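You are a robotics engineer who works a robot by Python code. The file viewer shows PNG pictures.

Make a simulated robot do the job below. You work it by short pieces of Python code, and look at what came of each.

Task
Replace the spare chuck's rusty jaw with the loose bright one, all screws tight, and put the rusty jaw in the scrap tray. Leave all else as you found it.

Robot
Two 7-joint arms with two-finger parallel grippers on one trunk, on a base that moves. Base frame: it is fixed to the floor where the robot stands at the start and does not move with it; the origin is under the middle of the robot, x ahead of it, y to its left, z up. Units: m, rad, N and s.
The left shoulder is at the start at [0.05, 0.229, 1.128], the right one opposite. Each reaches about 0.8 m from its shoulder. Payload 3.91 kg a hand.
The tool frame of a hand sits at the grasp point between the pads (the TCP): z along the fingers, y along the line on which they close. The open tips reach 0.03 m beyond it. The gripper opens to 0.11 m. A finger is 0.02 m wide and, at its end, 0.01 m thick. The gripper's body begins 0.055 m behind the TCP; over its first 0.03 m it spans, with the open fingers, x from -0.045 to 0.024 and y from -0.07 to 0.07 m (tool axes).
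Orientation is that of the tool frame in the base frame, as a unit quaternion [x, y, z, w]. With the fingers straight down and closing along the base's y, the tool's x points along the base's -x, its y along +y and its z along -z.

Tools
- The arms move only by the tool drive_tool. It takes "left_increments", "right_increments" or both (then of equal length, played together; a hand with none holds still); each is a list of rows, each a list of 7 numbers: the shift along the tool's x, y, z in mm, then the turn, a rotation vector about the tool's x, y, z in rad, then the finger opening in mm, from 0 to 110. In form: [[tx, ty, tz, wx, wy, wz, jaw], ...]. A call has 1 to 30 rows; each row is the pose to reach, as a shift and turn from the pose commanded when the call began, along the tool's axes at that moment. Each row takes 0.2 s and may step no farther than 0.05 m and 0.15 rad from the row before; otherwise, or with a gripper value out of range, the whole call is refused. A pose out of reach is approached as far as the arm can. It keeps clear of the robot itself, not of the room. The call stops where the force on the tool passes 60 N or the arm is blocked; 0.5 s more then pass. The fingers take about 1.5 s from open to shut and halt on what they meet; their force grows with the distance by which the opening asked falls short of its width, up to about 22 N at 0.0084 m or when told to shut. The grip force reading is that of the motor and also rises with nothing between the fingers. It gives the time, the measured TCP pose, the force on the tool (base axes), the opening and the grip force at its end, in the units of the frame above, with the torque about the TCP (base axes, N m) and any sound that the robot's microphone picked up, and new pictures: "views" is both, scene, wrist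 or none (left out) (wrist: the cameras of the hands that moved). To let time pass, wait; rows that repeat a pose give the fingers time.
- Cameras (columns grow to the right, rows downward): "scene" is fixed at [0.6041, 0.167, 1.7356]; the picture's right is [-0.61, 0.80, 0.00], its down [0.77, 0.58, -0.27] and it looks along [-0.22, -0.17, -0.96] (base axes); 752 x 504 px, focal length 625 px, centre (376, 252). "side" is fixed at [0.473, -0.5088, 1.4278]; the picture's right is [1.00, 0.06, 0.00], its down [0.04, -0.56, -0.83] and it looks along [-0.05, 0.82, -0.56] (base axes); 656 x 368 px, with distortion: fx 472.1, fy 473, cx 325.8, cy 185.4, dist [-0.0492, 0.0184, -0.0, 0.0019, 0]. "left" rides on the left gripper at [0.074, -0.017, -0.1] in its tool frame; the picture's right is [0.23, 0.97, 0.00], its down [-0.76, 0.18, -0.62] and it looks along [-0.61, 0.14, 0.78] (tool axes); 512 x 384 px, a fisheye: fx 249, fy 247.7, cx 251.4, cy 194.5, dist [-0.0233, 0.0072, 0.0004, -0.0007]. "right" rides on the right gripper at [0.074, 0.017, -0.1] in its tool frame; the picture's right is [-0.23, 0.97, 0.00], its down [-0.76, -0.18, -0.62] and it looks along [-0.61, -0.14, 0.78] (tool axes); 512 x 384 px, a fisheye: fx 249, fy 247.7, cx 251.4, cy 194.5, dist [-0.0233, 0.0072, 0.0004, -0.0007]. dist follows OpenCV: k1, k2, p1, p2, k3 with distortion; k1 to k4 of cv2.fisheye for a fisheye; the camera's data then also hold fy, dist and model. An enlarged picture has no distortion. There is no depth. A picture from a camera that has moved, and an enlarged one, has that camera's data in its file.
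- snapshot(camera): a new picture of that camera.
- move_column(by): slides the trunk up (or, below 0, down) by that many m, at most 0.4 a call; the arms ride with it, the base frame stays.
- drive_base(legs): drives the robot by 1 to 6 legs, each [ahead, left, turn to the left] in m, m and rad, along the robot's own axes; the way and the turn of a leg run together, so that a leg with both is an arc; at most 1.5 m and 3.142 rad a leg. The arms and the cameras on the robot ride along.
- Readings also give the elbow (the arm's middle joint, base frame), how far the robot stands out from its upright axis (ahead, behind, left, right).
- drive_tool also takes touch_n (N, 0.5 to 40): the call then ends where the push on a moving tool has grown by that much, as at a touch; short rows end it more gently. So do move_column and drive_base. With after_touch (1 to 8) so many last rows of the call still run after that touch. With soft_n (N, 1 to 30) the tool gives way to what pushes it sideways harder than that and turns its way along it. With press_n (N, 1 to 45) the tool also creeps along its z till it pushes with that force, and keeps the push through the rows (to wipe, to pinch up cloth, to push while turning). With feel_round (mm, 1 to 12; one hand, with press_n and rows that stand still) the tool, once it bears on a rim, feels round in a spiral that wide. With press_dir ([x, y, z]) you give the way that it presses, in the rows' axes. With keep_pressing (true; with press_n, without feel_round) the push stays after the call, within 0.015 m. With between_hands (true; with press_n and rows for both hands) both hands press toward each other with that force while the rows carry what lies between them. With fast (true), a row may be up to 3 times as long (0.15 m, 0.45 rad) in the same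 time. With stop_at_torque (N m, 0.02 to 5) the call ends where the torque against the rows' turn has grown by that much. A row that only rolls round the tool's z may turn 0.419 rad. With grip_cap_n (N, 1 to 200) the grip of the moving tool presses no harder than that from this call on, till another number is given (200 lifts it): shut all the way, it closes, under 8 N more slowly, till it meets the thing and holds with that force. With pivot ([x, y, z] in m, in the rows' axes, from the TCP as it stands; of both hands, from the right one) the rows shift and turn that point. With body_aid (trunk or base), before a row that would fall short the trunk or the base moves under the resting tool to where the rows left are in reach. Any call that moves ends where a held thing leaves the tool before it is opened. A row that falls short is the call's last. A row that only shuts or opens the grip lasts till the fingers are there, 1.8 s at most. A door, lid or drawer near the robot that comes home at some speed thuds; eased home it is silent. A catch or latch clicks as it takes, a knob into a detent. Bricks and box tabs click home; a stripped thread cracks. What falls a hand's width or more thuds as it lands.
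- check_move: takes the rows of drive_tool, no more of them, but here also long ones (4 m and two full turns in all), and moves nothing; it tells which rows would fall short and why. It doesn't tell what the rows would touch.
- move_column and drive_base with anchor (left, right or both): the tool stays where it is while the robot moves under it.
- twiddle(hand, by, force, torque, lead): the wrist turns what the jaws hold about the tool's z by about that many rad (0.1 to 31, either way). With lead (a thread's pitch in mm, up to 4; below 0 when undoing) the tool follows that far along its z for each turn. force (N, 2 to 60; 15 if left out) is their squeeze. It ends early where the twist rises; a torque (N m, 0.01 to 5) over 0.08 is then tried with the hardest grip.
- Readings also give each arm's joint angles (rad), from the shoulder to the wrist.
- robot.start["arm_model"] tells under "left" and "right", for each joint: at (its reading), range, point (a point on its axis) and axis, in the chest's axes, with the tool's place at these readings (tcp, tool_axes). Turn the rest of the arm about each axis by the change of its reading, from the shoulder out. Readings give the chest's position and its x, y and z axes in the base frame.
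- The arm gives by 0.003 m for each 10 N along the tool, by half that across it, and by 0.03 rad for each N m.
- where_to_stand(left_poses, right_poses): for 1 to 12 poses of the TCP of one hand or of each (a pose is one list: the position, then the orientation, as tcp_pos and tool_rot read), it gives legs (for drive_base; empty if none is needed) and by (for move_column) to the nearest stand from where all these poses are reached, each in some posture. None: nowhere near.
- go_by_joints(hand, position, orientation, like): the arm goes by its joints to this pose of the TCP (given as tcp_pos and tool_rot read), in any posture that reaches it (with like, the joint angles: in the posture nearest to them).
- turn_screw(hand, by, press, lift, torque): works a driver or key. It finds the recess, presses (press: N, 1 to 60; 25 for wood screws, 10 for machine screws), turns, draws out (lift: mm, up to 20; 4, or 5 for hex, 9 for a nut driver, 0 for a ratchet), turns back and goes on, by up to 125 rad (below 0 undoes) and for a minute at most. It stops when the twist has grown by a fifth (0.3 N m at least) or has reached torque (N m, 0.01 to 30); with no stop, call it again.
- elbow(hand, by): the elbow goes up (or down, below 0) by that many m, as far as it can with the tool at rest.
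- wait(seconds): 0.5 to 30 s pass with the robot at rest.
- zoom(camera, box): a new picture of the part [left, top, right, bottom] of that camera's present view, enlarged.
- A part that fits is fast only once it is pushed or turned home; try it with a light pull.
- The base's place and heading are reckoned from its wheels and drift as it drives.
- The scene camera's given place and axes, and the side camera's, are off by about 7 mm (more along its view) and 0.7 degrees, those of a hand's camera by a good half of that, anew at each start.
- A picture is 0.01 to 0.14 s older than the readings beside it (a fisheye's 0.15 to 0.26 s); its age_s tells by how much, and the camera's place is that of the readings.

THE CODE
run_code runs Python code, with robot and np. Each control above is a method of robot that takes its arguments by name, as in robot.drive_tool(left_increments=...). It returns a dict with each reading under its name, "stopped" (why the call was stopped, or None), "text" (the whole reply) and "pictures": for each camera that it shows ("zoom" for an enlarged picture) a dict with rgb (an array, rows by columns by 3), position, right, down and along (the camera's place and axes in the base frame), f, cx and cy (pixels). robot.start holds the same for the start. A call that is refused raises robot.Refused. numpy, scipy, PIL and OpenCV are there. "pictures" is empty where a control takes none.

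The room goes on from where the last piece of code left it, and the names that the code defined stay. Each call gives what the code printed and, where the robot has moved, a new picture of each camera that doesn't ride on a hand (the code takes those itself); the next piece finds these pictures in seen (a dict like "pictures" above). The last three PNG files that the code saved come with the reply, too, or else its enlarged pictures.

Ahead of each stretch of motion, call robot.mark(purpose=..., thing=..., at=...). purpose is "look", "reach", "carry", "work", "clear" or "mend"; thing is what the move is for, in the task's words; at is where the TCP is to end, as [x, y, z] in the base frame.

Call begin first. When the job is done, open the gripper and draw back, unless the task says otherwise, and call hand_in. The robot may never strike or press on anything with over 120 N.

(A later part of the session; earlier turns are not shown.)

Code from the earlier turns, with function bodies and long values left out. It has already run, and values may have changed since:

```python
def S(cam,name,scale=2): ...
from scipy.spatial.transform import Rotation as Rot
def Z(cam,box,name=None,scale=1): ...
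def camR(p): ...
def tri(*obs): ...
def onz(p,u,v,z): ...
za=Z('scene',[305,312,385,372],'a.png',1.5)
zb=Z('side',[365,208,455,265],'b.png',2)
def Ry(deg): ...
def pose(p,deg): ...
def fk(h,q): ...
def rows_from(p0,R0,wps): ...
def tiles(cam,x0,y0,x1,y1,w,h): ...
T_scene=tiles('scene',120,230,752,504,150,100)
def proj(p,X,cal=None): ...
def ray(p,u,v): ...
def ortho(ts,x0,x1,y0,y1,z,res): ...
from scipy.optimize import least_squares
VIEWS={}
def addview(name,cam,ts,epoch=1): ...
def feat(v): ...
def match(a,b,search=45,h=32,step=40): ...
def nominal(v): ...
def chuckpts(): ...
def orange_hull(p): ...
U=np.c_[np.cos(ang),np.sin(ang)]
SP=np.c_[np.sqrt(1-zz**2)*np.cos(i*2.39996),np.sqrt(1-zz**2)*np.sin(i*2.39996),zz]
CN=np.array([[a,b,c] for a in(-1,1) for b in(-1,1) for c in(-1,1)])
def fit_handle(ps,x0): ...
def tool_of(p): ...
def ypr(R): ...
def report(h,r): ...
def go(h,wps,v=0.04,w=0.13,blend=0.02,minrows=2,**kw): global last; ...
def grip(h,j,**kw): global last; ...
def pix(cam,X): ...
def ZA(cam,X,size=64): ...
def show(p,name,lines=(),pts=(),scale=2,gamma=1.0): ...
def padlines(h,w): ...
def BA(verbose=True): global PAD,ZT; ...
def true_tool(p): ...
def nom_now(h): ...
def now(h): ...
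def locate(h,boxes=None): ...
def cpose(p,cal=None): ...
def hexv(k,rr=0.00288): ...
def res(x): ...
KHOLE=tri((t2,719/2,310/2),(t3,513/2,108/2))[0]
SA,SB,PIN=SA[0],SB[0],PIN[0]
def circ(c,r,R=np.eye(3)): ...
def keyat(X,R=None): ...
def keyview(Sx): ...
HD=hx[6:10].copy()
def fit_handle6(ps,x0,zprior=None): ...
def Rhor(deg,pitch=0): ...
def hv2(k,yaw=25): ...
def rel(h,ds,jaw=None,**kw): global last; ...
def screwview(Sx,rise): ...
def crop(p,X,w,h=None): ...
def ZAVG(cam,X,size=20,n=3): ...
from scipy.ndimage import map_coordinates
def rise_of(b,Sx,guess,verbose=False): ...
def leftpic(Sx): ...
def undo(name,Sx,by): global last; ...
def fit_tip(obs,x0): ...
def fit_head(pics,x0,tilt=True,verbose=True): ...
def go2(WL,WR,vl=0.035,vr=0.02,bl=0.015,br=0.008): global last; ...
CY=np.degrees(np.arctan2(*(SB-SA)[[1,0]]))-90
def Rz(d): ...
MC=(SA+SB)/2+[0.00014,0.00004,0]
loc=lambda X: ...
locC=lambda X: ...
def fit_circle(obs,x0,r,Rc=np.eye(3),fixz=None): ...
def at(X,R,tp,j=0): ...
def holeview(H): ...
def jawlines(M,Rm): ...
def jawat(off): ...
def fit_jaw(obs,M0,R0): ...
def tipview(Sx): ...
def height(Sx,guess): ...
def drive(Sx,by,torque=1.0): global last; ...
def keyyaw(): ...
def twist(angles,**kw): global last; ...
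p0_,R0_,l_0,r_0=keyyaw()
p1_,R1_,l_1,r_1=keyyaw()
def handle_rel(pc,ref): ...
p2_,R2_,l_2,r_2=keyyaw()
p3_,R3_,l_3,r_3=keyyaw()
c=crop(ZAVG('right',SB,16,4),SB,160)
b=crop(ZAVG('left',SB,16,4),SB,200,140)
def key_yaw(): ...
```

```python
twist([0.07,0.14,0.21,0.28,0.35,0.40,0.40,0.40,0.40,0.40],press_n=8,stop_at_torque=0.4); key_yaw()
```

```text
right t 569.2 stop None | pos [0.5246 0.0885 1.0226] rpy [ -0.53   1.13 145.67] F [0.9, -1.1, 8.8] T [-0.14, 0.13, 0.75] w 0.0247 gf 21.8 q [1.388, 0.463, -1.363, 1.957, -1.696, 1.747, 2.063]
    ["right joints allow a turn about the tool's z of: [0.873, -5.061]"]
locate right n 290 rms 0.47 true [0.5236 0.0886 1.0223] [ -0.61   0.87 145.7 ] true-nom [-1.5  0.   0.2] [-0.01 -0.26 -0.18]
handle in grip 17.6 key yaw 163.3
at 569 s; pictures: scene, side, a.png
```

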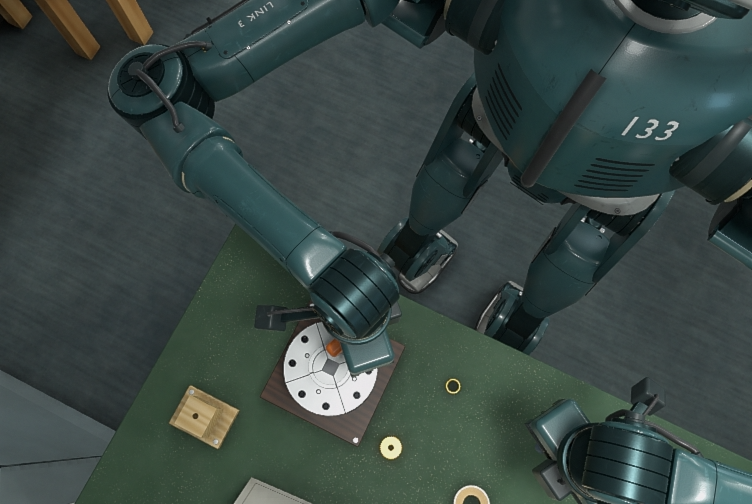

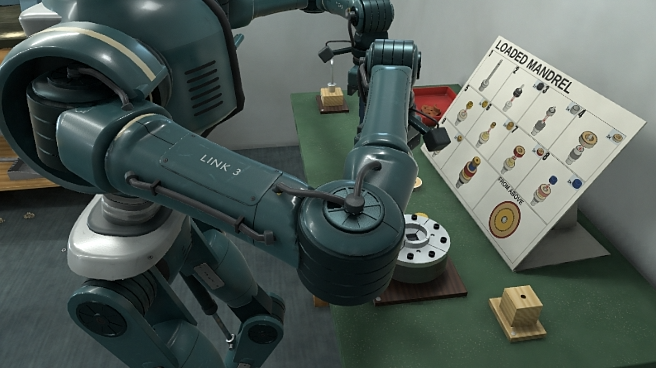

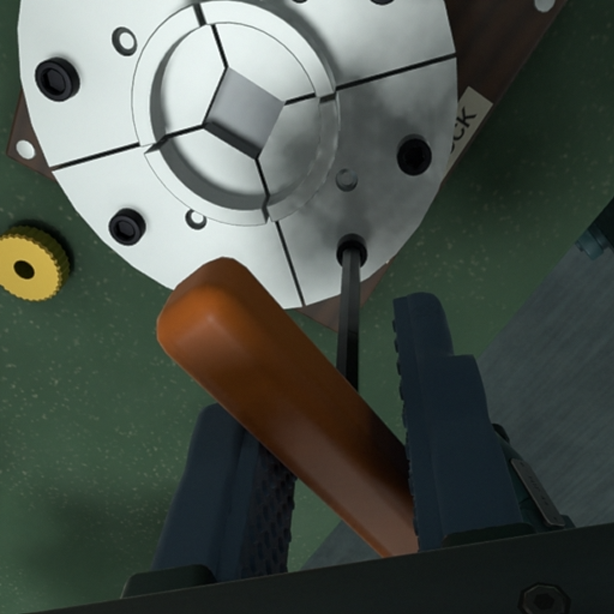

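```python
def handle_in_tool(pc,g=0):
    p,R=true_tool(pc); H=orange_hull(pc); h=(H@U.T).max(0)+0.3; k=U[:,1]<0.15
    def res(x):
        Rt=Rot.from_euler('zy',[x[0],x[3]]).as_matrix(); Rh=R@Rt@Ry(-90).T; c=p+R@[x[1],0,x[2]]
        P=((CN*(HD[:3]-HD[3]))[:,None]+SP*HD[3]).reshape(-1,3)@Rh.T+c
        return np.r_[((proj(pc,P)@U.T).max(0)-h)[k],(x[3]+0.015)/0.003]
    s=least_squares(res,[np.radians(-g),0,-0.006,-0.015],x_scale=1e-3); return np.degrees(-s.x[0]).round(1),(s.x[1:3]*1000).round(1),s.fun.std().round(2),'key yaw',(ypr(R)[2]-np.degrees(s.x[0])).round(1)
p,R=now('right'); r_5=ZA('right',p+R@[0.02,0,0],200); cpose(r_5)
for q,g in((r_0,0),(r_1,1),(r_2,2),(r_3,8),(r_5,22)): print(handle_in_tool(q,g))
w=robot.wait(seconds=0.5); print(w['right_ft_torque'],w['right_ft_force'],w['right_grip_width'])
locate('left'); print(height(SB,0))
```

```text
(np.float64(-5.9), array([  5.8, -25.2]), np.float64(8.87), 'key yaw', np.float64(-151.1))
(np.float64(-5.6), array([  6.1, -26.3]), np.float64(9.43), 'key yaw', np.float64(-161.4))
(np.float64(-5.2), array([  6.6, -28.1]), np.float64(9.9), 'key yaw', np.float64(-169.6))
(np.float64(-4.6), array([  9.2, -37.2]), np.float64(14.6), 'key yaw', np.float64(-182.4))
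(np.float64(-4.2), array([ 12.2, -50.8]), np.float64(18.88), 'key yaw', np.float64(141.5))
[-0.01, -0.21, 0.69] [0.3, -1.2, 8.2] 0.0248
locate left n 489 rms 0.49 true [0.4982 0.3503 1.0188] [ -0.13  -0.36 -20.  ] true-nom [ 0.5 -1.8  1.5] [0.   0.1  0.05]
(np.float64(0.08), np.float32(0.38))
at 570 s; pictures: scene, side, 1805_zoom.png, 1806_zoom.png, 1808_zoom.png
```

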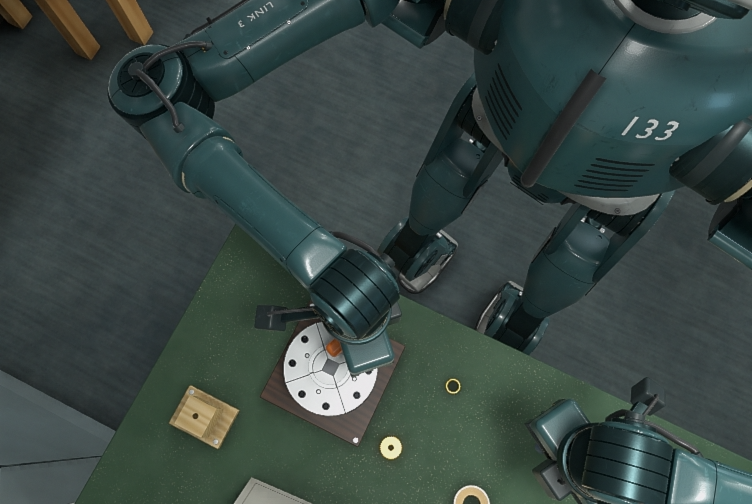

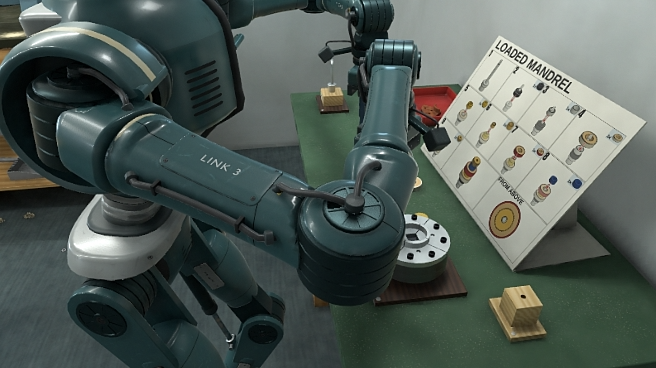

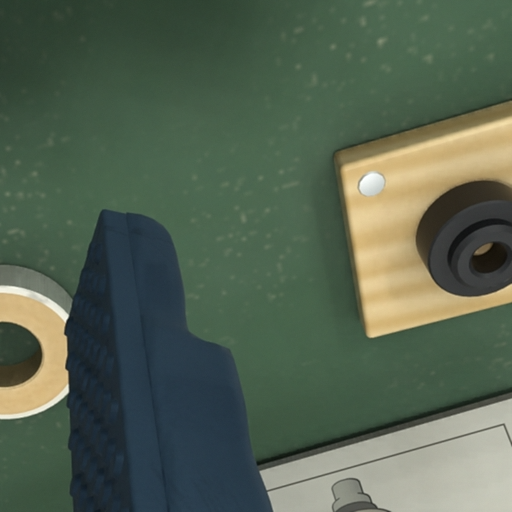

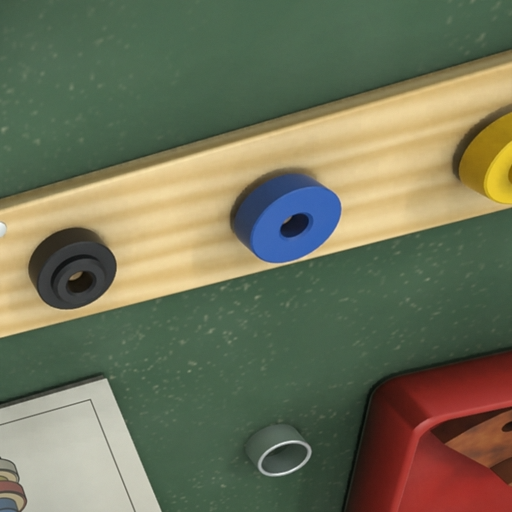

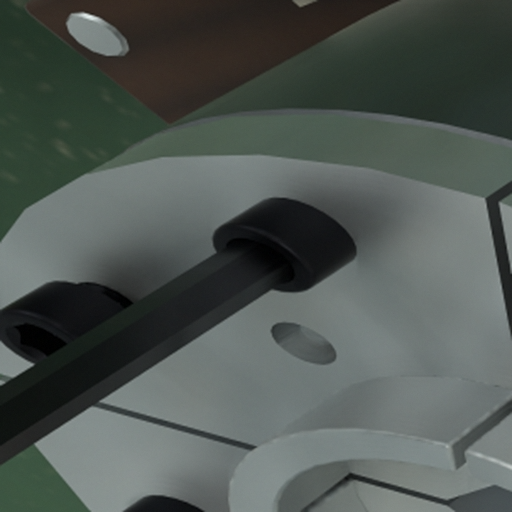

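```python
def handle_in_tool(pc,g=0):
    p,R=true_tool(pc); H=orange_hull(pc); h=(H@U.T).max(0)+0.3; k=U@np.array([-0.55,-0.83])>0.25
    def res(x):
        Rt=Rot.from_euler('zy',[x[0],-0.015]).as_matrix(); Rh=R@Rt@Ry(-90).T; c=p+R@[x[1],0,x[2]]
        P=((CN*(HD[:3]-HD[3]))[:,None]+SP*HD[3]).reshape(-1,3)@Rh.T+c
        return ((proj(pc,P)@U.T).max(0)-h)[k]
    def res2(x): return np.r_[res(x),(x[2]-(-0.0064-(1.024-p[2])))/0.0001]
    s=least_squares(res2,[np.radians(-g),0,-0.006],x_scale=1e-3); return np.degrees(-s.x[0]).round(1),(s.x[1:3]*1000).round(1),s.fun.std().round(2),'key yaw',(ypr(R)[2]-np.degrees(s.x[0])).round(1)
for q,g in((r_0,0),(r_1,1),(r_2,2),(r_3,8),(r_5,22)): print(handle_in_tool(q,g))
show(r_5,'a.png',scale=1)
```

```text
(np.float64(1.2), array([-0.6, -5.7]), np.float64(0.61), 'key yaw', np.float64(-144.1))
(np.float64(2.1), array([-0.6, -5.6]), np.float64(0.57), 'key yaw', np.float64(-153.7))
(np.float64(2.9), array([-0.2, -7.2]), np.float64(0.55), 'key yaw', np.float64(-161.5))
(np.float64(9.8), array([-0.5, -6.3]), np.float64(0.38), 'key yaw', np.float64(-168.0))
(np.float64(23.9), array([-0.4, -8.1]), np.float64(0.31), 'key yaw', np.float64(169.6))
at 570 s; pictures: a.png
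```

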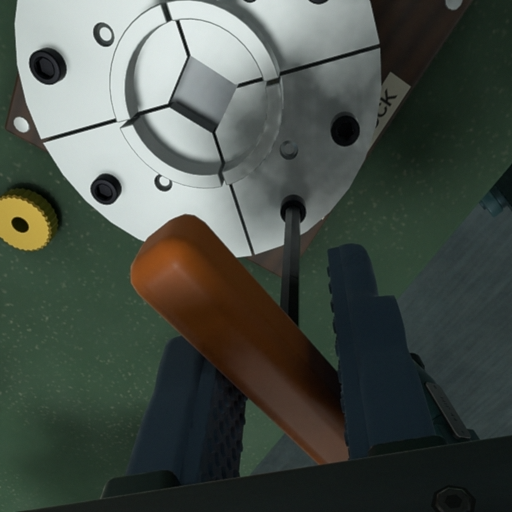

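```python
twist([-0.1,-0.22,-0.34,-0.44,-0.46],press_n=2)
robot.wait(seconds=0.5)
p,R=locate('right'); q=ZA('right',p+R@[0.02,0,0],200); print(handle_in_tool(q,0)); show(q,'a.png',scale=1); print('socket bottom in tool',R.T@(SB+[0.00015,0.00006,-0.0033]-p)*1000)
```

```text
right t 571.1 stop None | pos [0.5224 0.0889 1.0225] rpy [ -0.51   0.68 170.49] F [0.5, -0.4, 2.1] T [-0.06, 0.0, 0.03] w 0.015 gf 21.9 q [1.4, 0.468, -1.375, 1.958, -1.688, 1.731, 1.628]
    ["right joints allow a turn about the tool's z of: [1.396, -4.538]"]
locate right n 432 rms 0.49 true [0.5235 0.0882 1.0219] [ -0.34   0.81 170.4 ] true-nom [-0.3 -0.6 -0.4] [ 0.05 -0.08 -0.19]
(np.float64(0.9), array([-0.6, -8.5]), np.float64(0.31), 'key yaw', np.float64(171.3))
socket bottom in tool [-1.5941  0.2188 89.9106]
at 572 s; pictures: scene, side, a.png
```

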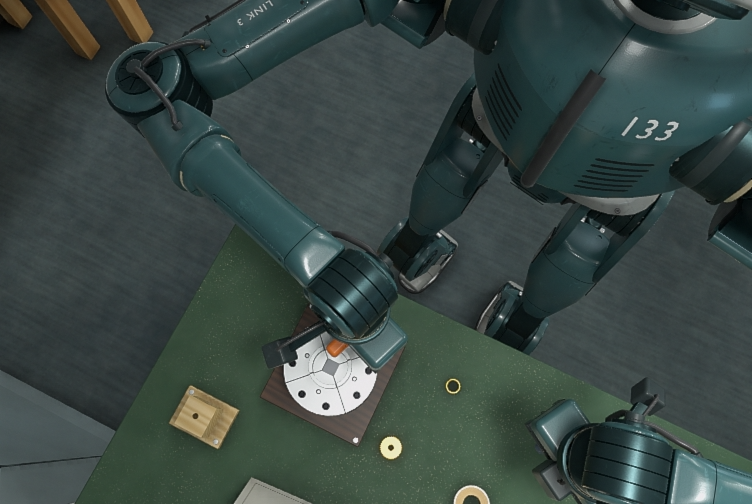

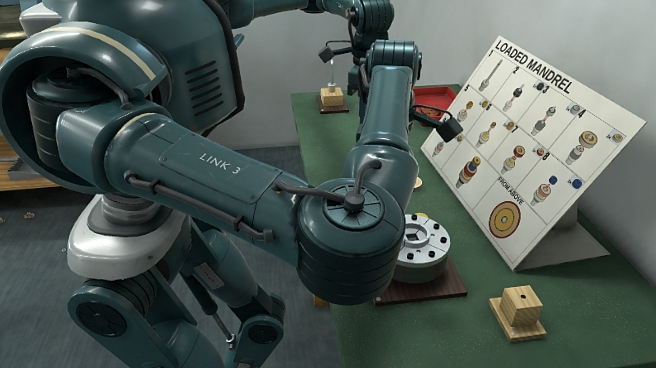

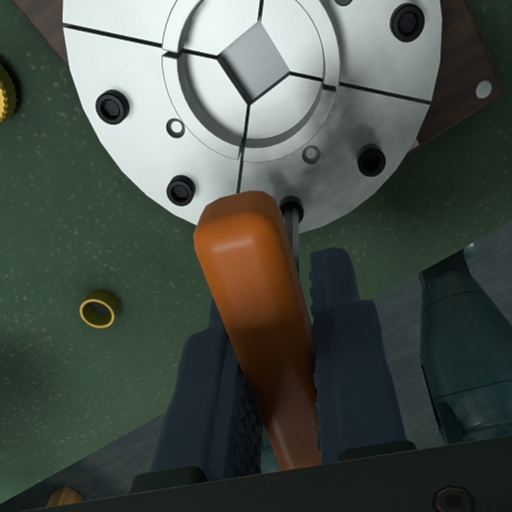

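```python
TIP=np.array([-0.0016,0.0002,0.0899]); LEAN=Rot.from_euler('y',0.6,degrees=True).as_matrix(); Rk=Ry(-54)@LEAN; hA=SA+[0.00015,0.00006,0.0023]
robot.mark(purpose='reach',thing='first screw of the bright jaw (with the key)',at=list(map(float,keyat(hA+[0,0,0.005])[0])))
go('right',[(p+[0,0,0.012],R,0),keyat(hA+[0,0,0.008]),keyat(hA+[0,0,0.005])],v=0.008,w=0.14,blend=0.001)
robot.wait(seconds=0.5)
p,R=locate('right'); locate('left'); e=(p+R@TIP-hA)*1000; print(e); kv=tipview(SA)
print(height(SB,0)); c=ZA('right',SB,40); show(c,'c.png',gamma=.6,scale=1.5)
```

```text
right t 576.0 stop None | pos [0.5302 0.055  1.0313] rpy [  0.2    0.32 -53.97] F [0.0, -0.3, -0.8] T [0.0, 0.0, -0.03] w 0.0149 gf 21.9 q [1.44, 0.571, -1.382, 1.977, -1.627, 1.716, -0.808]
    ["right joints allow a turn about the tool's z of: [3.84, -2.094]"]
locate right n 243 rms 0.33 true [0.5298 0.0563 1.0314] [  0.22   0.2  -54.  ] true-nom [-0.6  0.6 -0.3] [-0.08 -0.11 -0.15]
locate left n 495 rms 0.48 true [0.4986 0.3504 1.0186] [ -0.14  -0.33 -20.  ] true-nom [ 0.5 -1.8  1.5] [0.01 0.1  0.05]
[0.9209 0.2551 4.0118]
(np.float64(0.2), np.float32(0.47))
at 577 s; pictures: scene, side, a.png, b.png, c.png
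```

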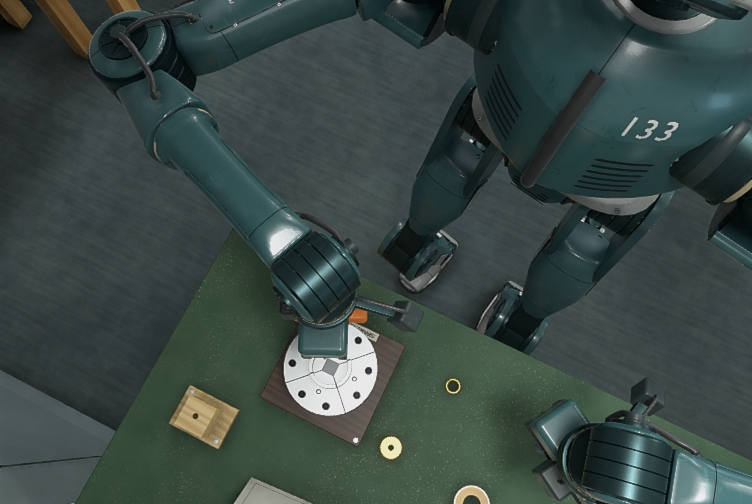

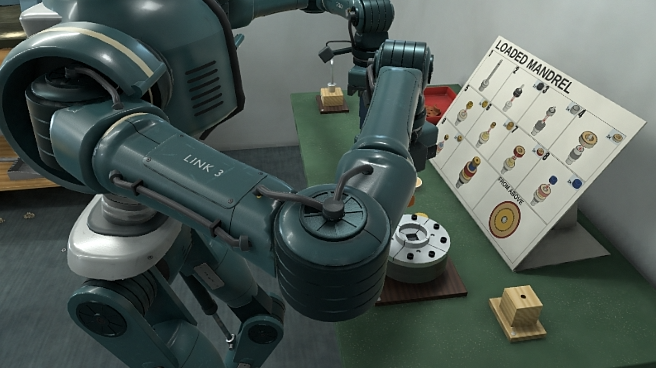

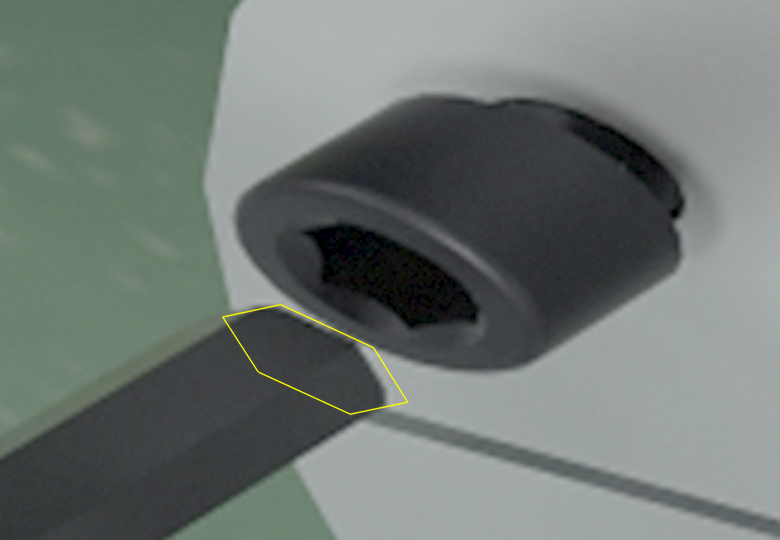

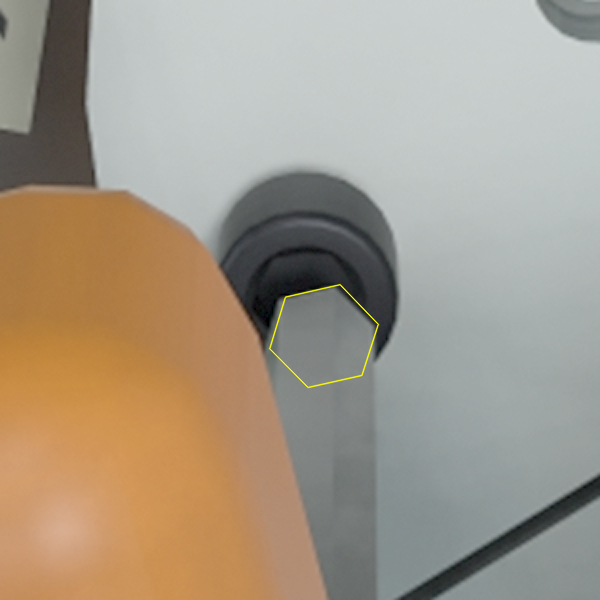

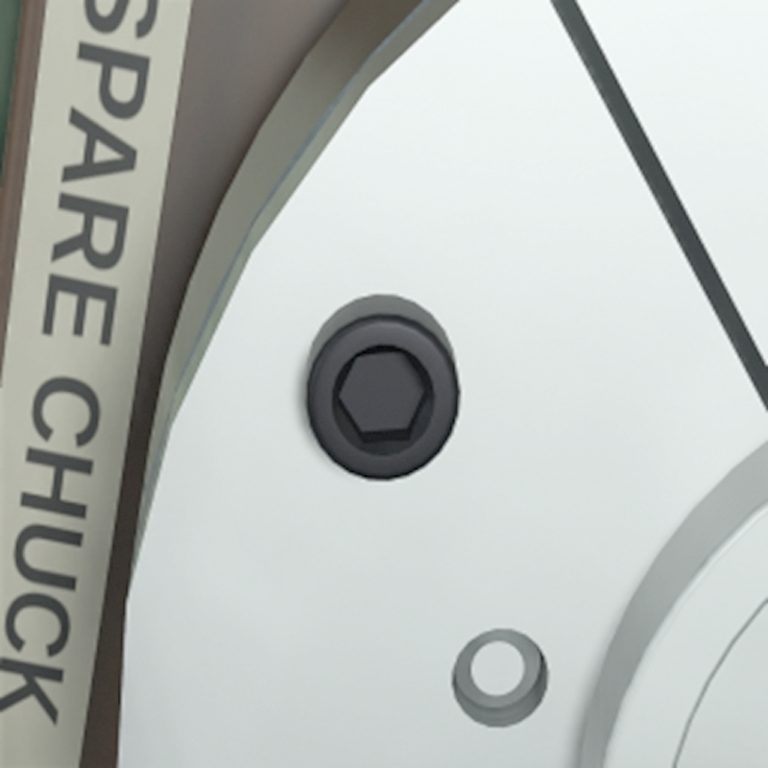

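```python
TIP=np.array([-0.0017,0.0,0.0898])
robot.mark(purpose='work',thing='first screw of the bright jaw',at=list(map(float,keyat(SA+[0,0,-0.003])[0])))
kv=drive(SA,30,torque=1.0)
```

```text
right t 642.0 stop None | pos [0.5308 0.0555 1.0283] rpy [  0.32   0.08 122.75] F [-0.5, 0.1, -0.7] T [0.01, -0.01, -0.02] w 0.0149 gf 21.8 q [1.306, 0.543, -1.237, 1.972, -1.705, 1.838, 2.37]
    ['turned: 1.937']
locate right n 221 rms 0.56 true [0.5306 0.0539 1.0277] [  0.33  -0.12 122.88] true-nom [-0.8 -0.9 -0.9] [ 0.07 -0.09 -0.02]
locate left n 492 rms 0.47 true [0.4986 0.3504 1.0189] [ -0.14  -0.35 -20.  ] true-nom [ 0.5 -1.7  1.7] [0.01 0.09 0.06]
tip-screw0 [-0.78  0.03  2.7 ] head height (np.float64(1.24), np.float32(0.36))
at 642 s; pictures: scene, side, a.png, b.png
```

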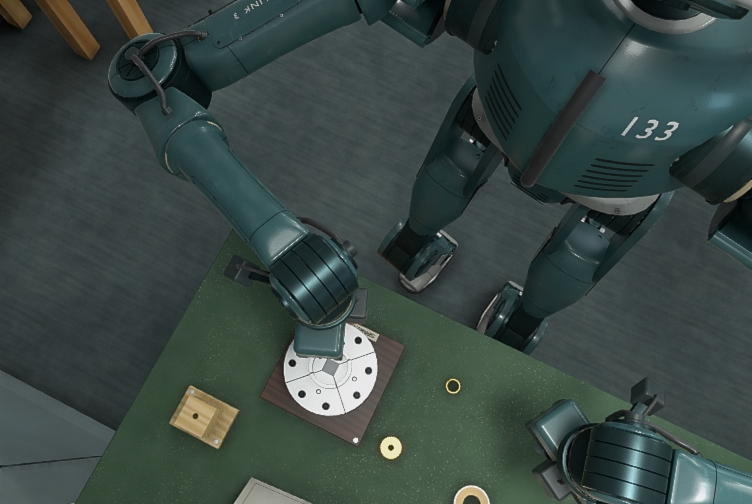

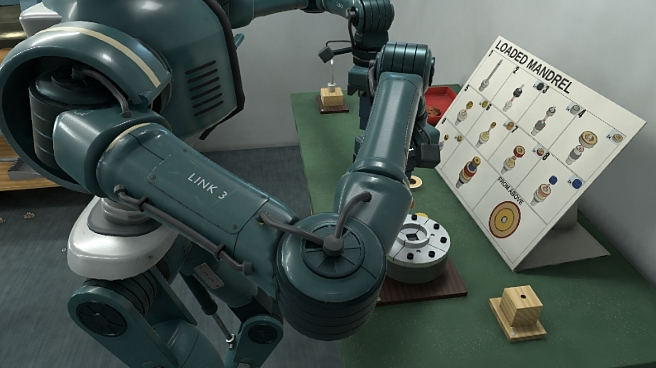

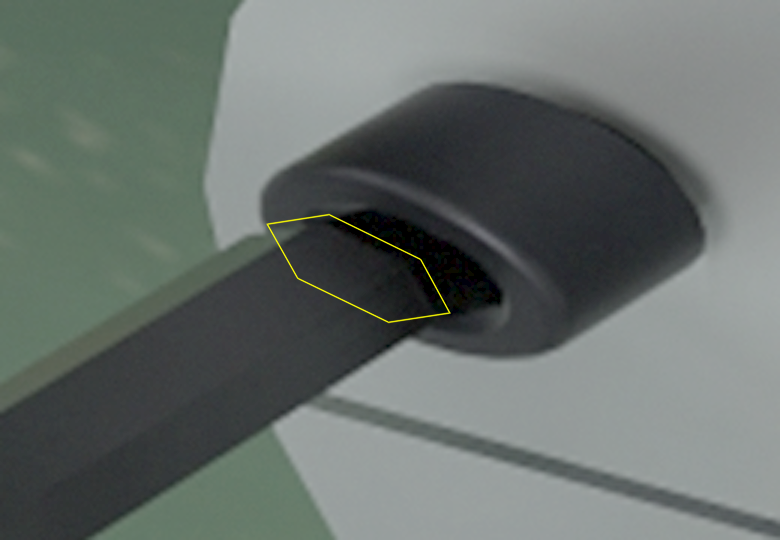

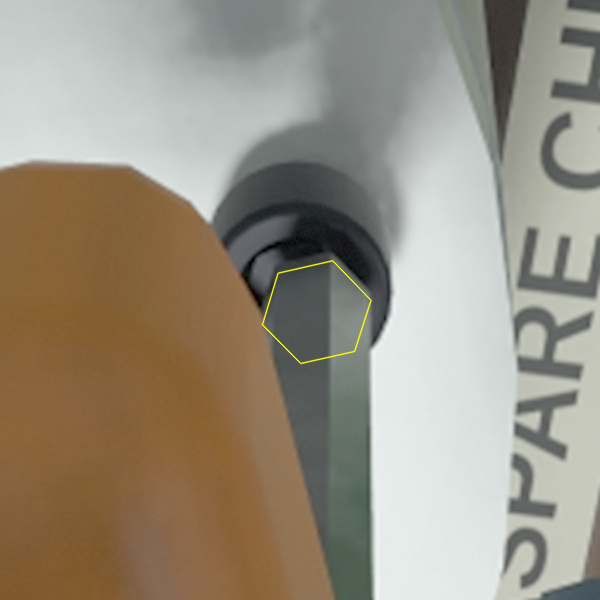

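```python
TIP=np.array([-0.0012,0.0,0.0894])
kv=drive(SA,30,torque=1.0)
```

```text
right t 670.6 stop the grip bears no more twist | pos [0.5299 0.056  1.0206] rpy [  -0.21    1.03 -168.42] F [-0.7, -0.3, -0.6] T [0.03, -0.01, 0.01] w 0.015 gf 22.2 q [1.37, 0.571, -1.339, 1.991, -1.695, 1.74, 1.189]
    ['turned: 8.5', 'stopped: the grip bears no more twist']
locate right n 436 rms 0.45 true [0.5305 0.0551 1.0216] [  -0.18    0.92 -168.57] true-nom [-0.3 -1.8  0.1] [-0.03 -0.2  -0.17]
locate left n 487 rms 0.45 true [0.4986 0.3504 1.0184] [ -0.15  -0.31 -20.01] true-nom [ 0.7 -1.8  1.2] [-0.    0.12  0.05]
tip-screw0 [ 0.69  0.23 -2.99] head height (np.float64(0.16), np.float32(0.41))
at 671 s; pictures: scene, side, a.png, b.png
```

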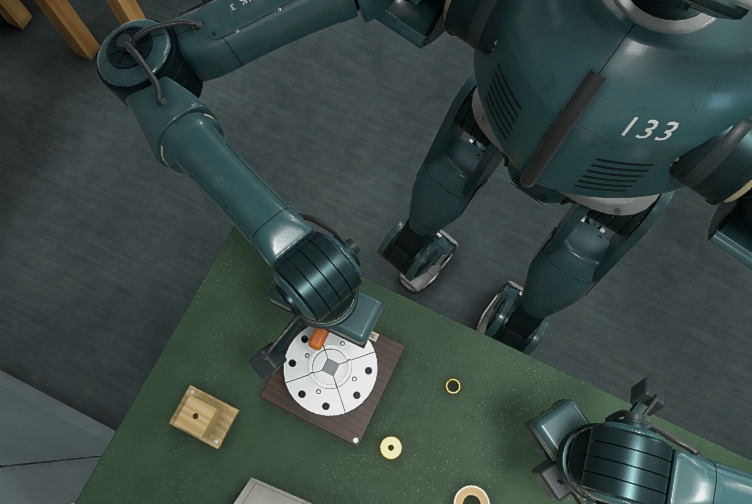

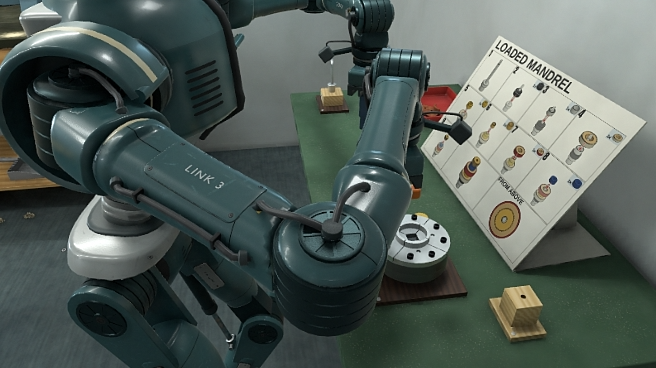

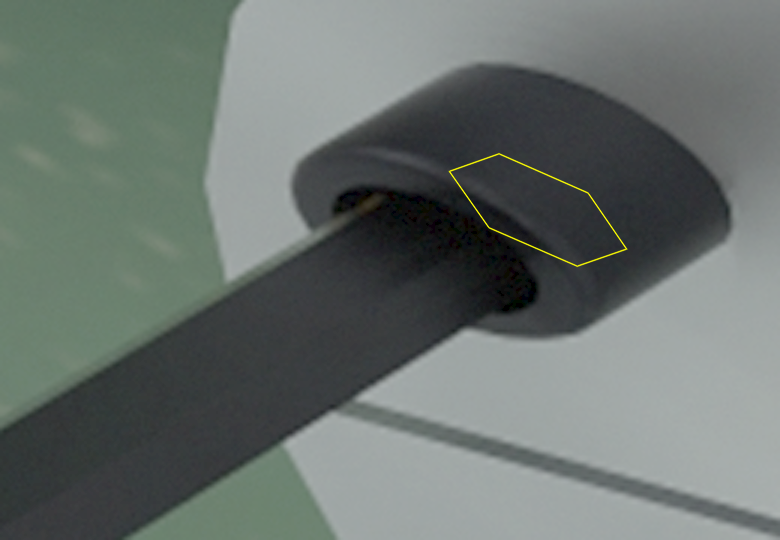

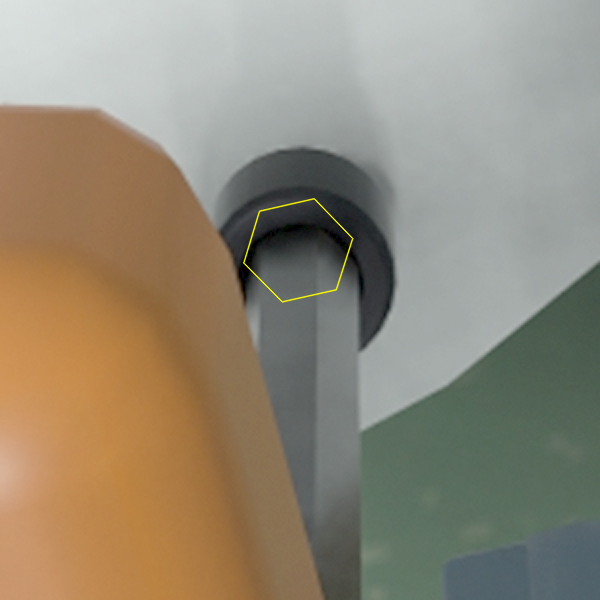

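```python
p,R=now('right'); TIP=R.T@(SA+[0.00015,0.00006,-0.0032]-p); print(TIP*1000)
twist(list(np.linspace(0.08,1.2,15))+[1.23,1.23],press_n=8,stop_at_torque=0.92)
p,R=locate('right'); q=ZA('right',p+R@[0.02,0,0],200); print(handle_in_tool(q,20)); show(q,'a.png',scale=1)
```

```text
[-1.7616  0.0601 89.6017]
right t 676.5 stop stopped in row 15 (right hand): the torque grew by the amount asked; the commanded pose is now the measured one | pos [0.5301 0.0548 1.0211] rpy [ -0.01   0.5  130.21] F [0.6, 0.2, -0.9] T [0.08, -0.07, 0.48] w 0.0222 gf 22.2 q [1.326, 0.552, -1.293, 1.981, -1.716, 1.792, 2.253]
    ["right joints allow a turn about the tool's z of: [0.698, -5.236]", 'stopped in row 15 (right hand): the torque grew by the amount asked; the commanded pose is now the measured one']
locate right n 232 rms 0.48 true [0.5304 0.0553 1.0204] [ -0.1    0.49 130.23] true-nom [ 0.  -1.3 -0.7] [ 0.08 -0.14 -0.15]
(np.float64(18.5), array([ -0.4, -10. ]), np.float64(0.37), 'key yaw', np.float64(148.7))
at 677 s; pictures: scene, side, a.png
```

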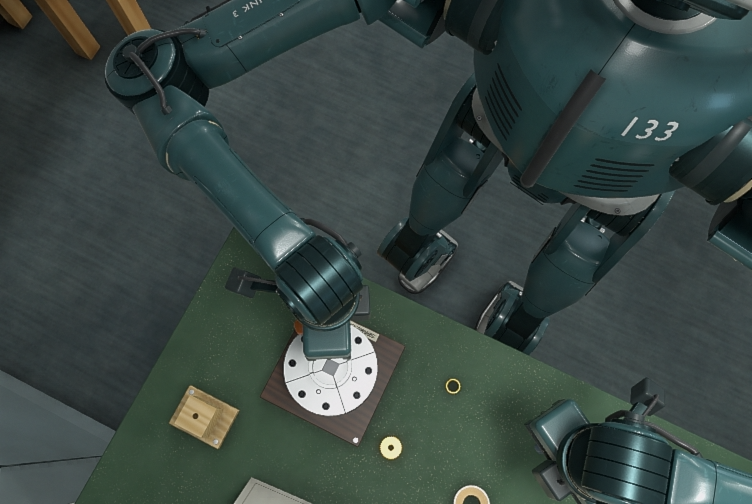

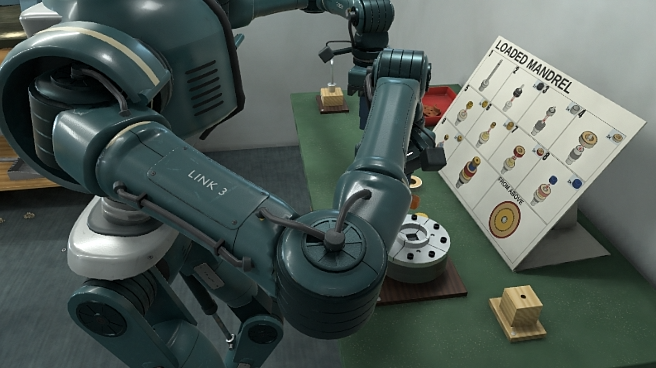

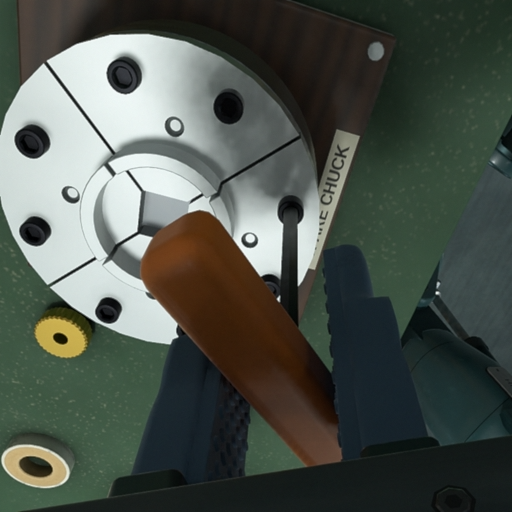

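```python
twist([-0.1,-0.22,-0.32,-0.345],press_n=2)
robot.wait(seconds=0.5)
p,R=locate('right'); locate('left'); q=ZA('right',p+R@[0.02,0,0],200); print(handle_in_tool(q,0)); TIP=R.T@(SA+[0.00015,0.00006,-0.0032]-p); print(TIP*1000)
CC=MC+Rz(CY)@[0.045,0,0]
def best_tile(ts,X):
    return max(ts,key=lambda t:np.nan_to_num(min(*proj(t,X),t['rgb'].shape[1]-proj(t,X)[0],t['rgb'].shape[0]-proj(t,X)[1]),nan=-1e9))
for k in range(4):
    for sgn in(-1,1):
        X=CC+Rz(CY+90*k)@[-0.045,sgn*0.017,0.006]
        pics=[zb,best_tile(T_scene,X),best_tile(VIEWS['R1']['ts'],X)]
        print(k,sgn,((fit_head(pics,X,verbose=False)-X)*1000).round(2))
show(ZA('right',CC,150),'a.png',gamma=.7,scale=2); show(ZA('left',CC,70),'b.png',gamma=.7,scale=2)
```

```text
right t 677.7 stop None | pos [0.5319 0.0551 1.0187] rpy [ -0.19   0.27 149.06] F [-0.7, 0.0, 3.4] T [-0.05, 0.13, 0.04] w 0.0153 gf 22.0 q [1.335, 0.557, -1.302, 1.981, -1.71, 1.778, 1.922]
    ["right joints allow a turn about the tool's z of: [1.047, -4.887]"]
locate right n 315 rms 0.47 true [0.5309 0.055  1.0205] [ -0.16   0.38 149.  ] true-nom [-1.  -1.5  1.1] [ 0.02 -0.05 -0.21]
locate left n 496 rms 0.47 true [0.4983 0.3504 1.0187] [ -0.14  -0.35 -20.  ] true-nom [ 0.5 -1.8  1.5] [0.   0.1  0.05]
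(np.float64(0.7), array([-0.4, -9.9]), np.float64(0.38), 'key yaw', np.float64(149.7))
[-1.4302  0.3976 88.4735]
0 -1 [-0.02 -0.01 -0.1 ]
0 1 [-0.03 -0.04 -0.06]
1 -1 [ 1.17 -0.62 -0.2 ]
1 1 [ 1.14 -0.64 -0.16]
2 -1 [0.23 0.04 1.1 ]
2 1 [ 0.17  0.45 -1.05]
3 -1 [0.71 0.78 0.33]
3 1 [0.68 0.8  0.32]
at 678 s; pictures: scene, side, a.png, b.png
```

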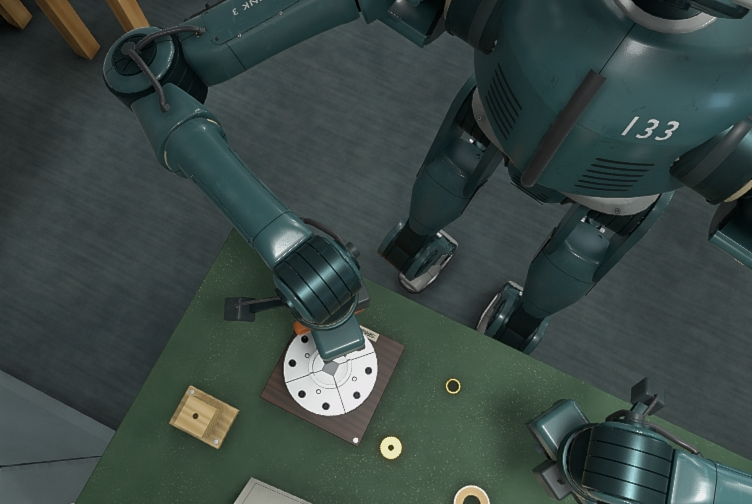

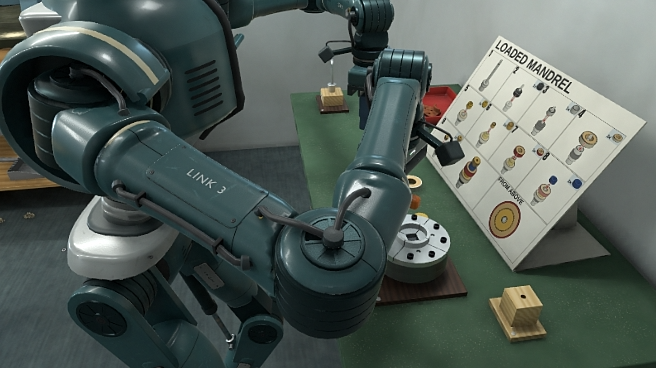

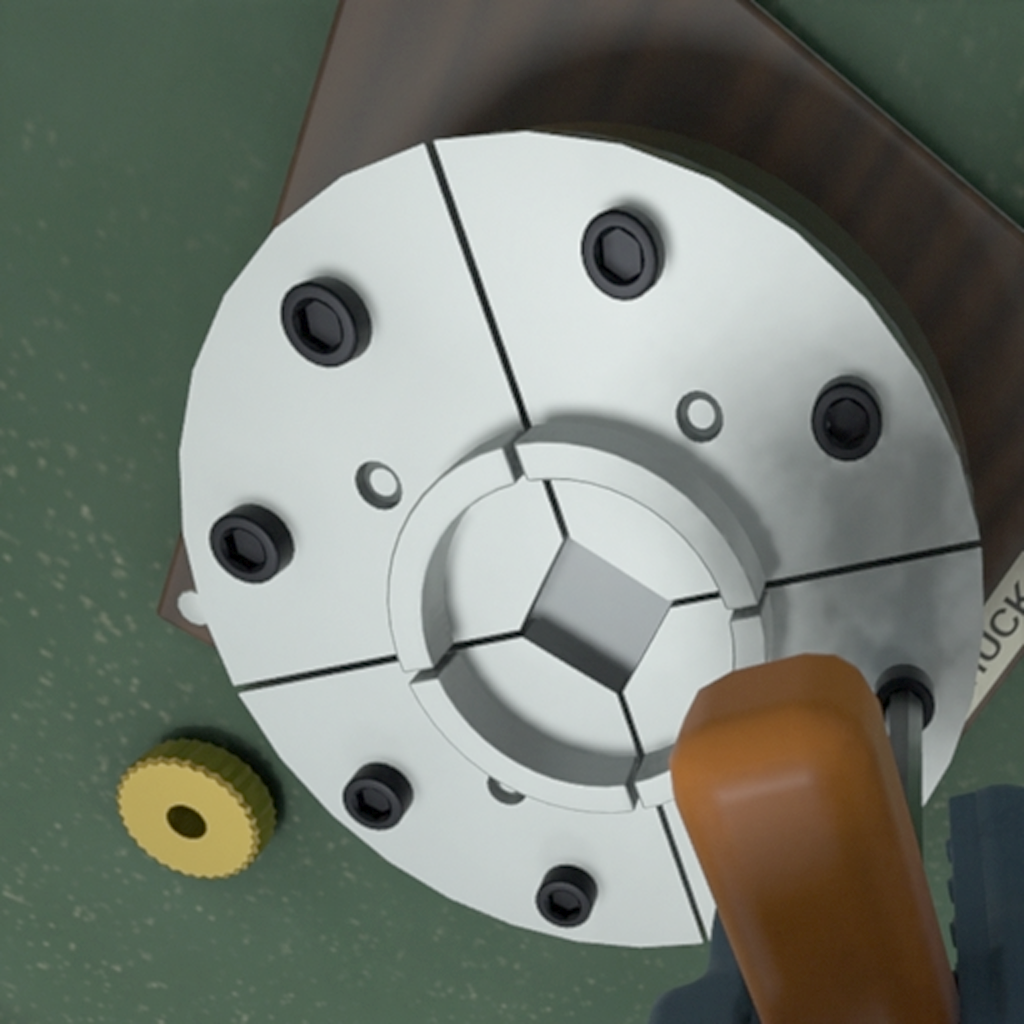

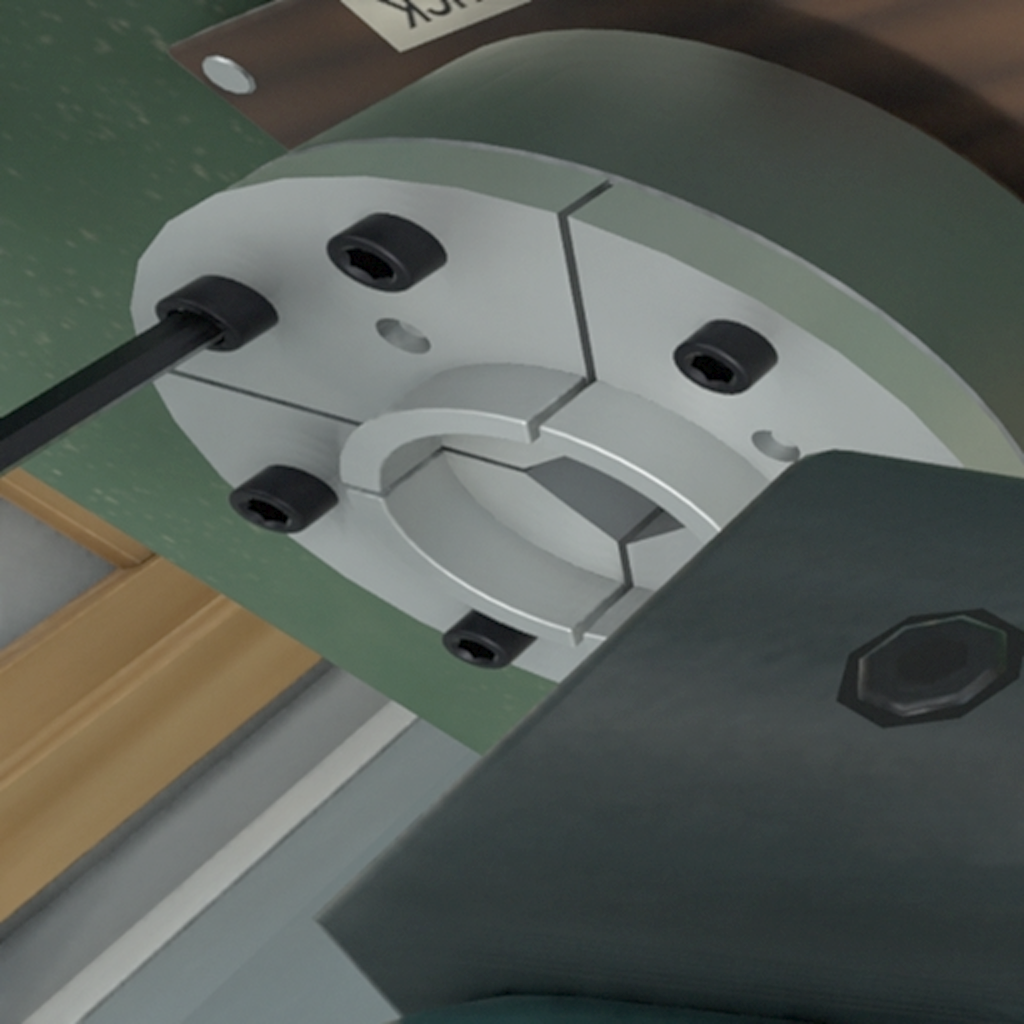

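```python
CC=MC+Rz(CY)@[0.04588,0,0]; hs=[]
for k in range(4):
    for sgn in(-1,1):
        X=CC+Rz(CY+90*k)@[-0.04588,sgn*0.017,0.006]
        e=((fit_head([zb,best_tile(T_scene,X),best_tile(VIEWS['R1']['ts'],X)],X,verbose=False)-X)*1000).round(2); print(k,sgn,e); hs.append(e[2])
if max(hs)<0.35:
    Rk=Ry(-78.4)@LEAN; p,R=now('right')
    robot.mark(purpose='carry',thing='T-handle hex key (back into its stand)',at=list(map(float,keyat(KHOLE-[0,0,0.039])[0])))
    go('right',[(p+[0,0,0.024],R,0),keyat(KHOLE+[-0.012,0.004,0.045]),keyat(KHOLE+[0,0,0.005])],v=0.02,blend=0.005)
    robot.wait(seconds=0.5); p,R=locate('right'); print((p+R@TIP-KHOLE)*1000)
    L=[np.array([p+R@(TIP+hexv(k)) for k in range(7)]),circ(KHOLE,.0038)]
    k3=crop(ZA('right',p+R@TIP,16),p+R@TIP,300); k4=ZA('side',p+R@TIP,16); show(k3,'b.png',L,gamma=.6,scale=2); show(k4,'c.png',L,gamma=.6,scale=1.5)
```

```text
0 -1 [-0.02 -0.01 -0.1 ]
0 1 [-0.03 -0.04 -0.06]
1 -1 [ 0.13  0.06 -0.19]
1 1 [ 0.1   0.04 -0.16]
2 -1 [ 0.23  0.26 -0.19]
2 1 [ 0.09 -0.2   0.15]
3 -1 [ 0.03 -0.26  0.32]
3 1 [-0.01 -0.23  0.31]
right t 683.3 stop None | pos [ 0.7254 -0.019   1.0054] rpy [  0.19   0.56 -78.22] F [-0.8, 0.3, -0.3] T [-0.03, 0.03, -0.01] w 0.0152 gf 22.4 q [1.463, 0.421, -1.419, 1.101, -1.7, 1.614, -1.108]
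    ["right joints allow a turn about the tool's z of: [4.363, -1.745]"]
locate right n 310 rms 0.57 true [ 0.7247 -0.0182  1.0036] [  0.18   0.39 -78.2 ] true-nom [-1.6 -1.  -1.1] [-0.1  -0.14 -0.16]
[0.4104 0.7845 4.7224]
at 684 s; pictures: scene, side, b.png, c.png
```

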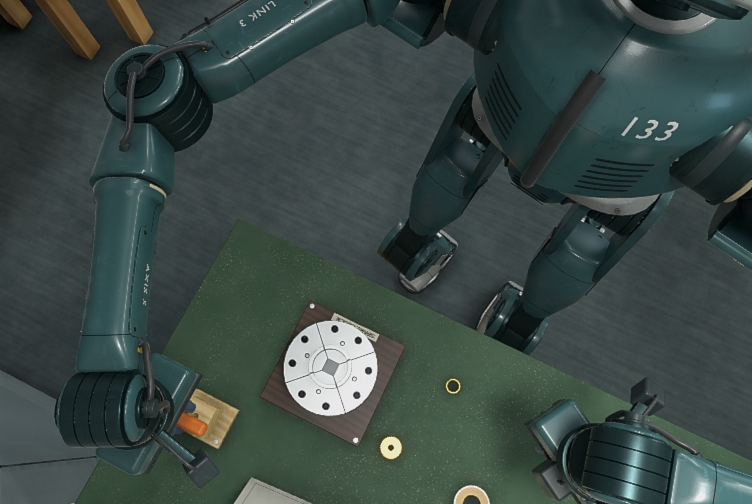

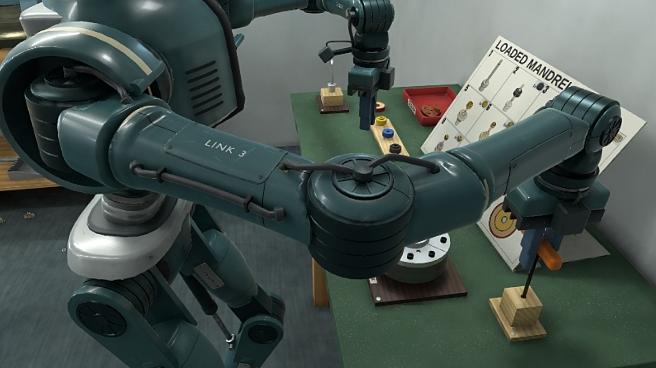

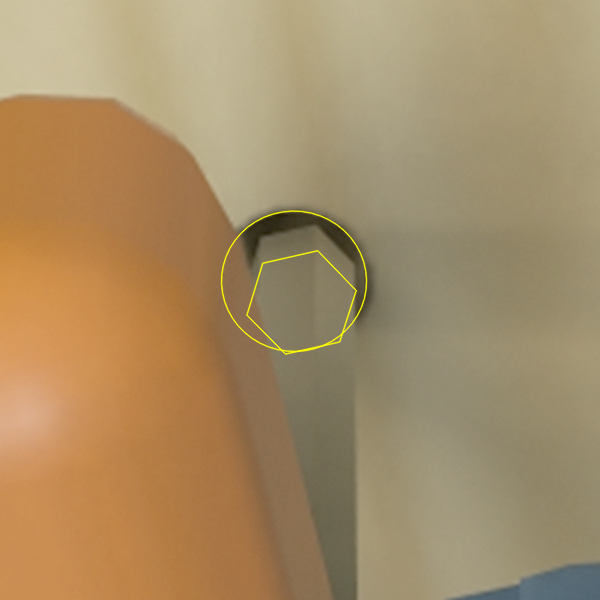

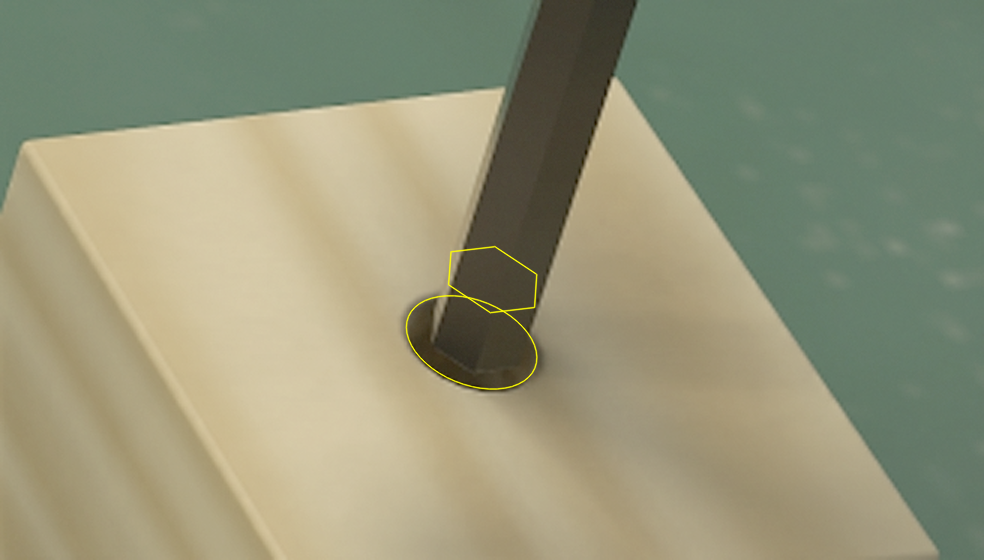

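```python
TIP=fit_tip([(k3,2,260,237),(k3,2,315,225),(k3,2,354,263),(k4,1.5,433,344),(k4,1.5,475,371),(k4,1.5,519,367)],TIP+[0,0,0.005])
p,R=now('right'); d=(p+R@TIP-KHOLE)*1000; print(d)
locate('left'); c=ZAVG('scene',PIN,40,3); show(c,'a.png',gamma=.55,scale=2)
def hexang(pc,X):
    g=pc['rgb'].astype(float).sum(2); a=np.radians(np.arange(0,360,2)); out=[]
    for r in(0.0024,0.0026,0.0028):
        v=map_coordinates(g,proj(pc,X+np.c_[r*np.cos(a),r*np.sin(a),0*a-0.001])[:,::-1].T,order=1); out.append((v*np.exp(6j*a)).mean())
    return np.round(np.degrees(np.angle(out))/6%60,1),np.round(np.abs(out),1)
for nm,X in(('A',SA),('B',SB)): print(nm,hexang(c,X+[.0001,0,0]),'start',hexang(za,X+[.0001,0,0]),height(X,0))
for k,sgn in((3,-1),(3,1),(1,1)):
    X=CC+Rz(CY+90*k)@[-0.04588,sgn*0.017,0.006]; print(k,sgn,height(X-[.00015,.00006,0],0))
```

```text
TIP [-1.9531  0.2533 93.176 ] [ 1.4  0.2  0.9  0.1  0.2  0.6 -0.5 -0.3 -0.8  0.4 -0.7 -0.4]
[0.384  0.2775 0.0161]
locate left n 473 rms 0.47 true [0.4986 0.3504 1.0186] [ -0.15  -0.33 -20.01] true-nom [ 0.5 -1.8  1.6] [0.01 0.1  0.05]
A (array([7.1, 8. , 7.4]), array([5.2, 8. , 3.4])) start (array([11.9, 11.7, 25.5]), array([5.9, 6.9, 0.8])) (np.float64(0.28), np.float32(0.5))
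B (array([28.8, 28.4, 27.2]), array([ 8.7, 11. ,  3.2])) start (array([11.6, 11.6, 15. ]), array([ 7.9, 10.6,  3. ])) (np.float64(0.2), np.float32(0.49))
3 -1 (np.float64(0.08), np.float32(0.52))
3 1 (np.float64(-0.92), np.float32(0.01))
1 1 (np.float64(0.16), np.float32(0.44))
at 684 s; pictures: a.png
```

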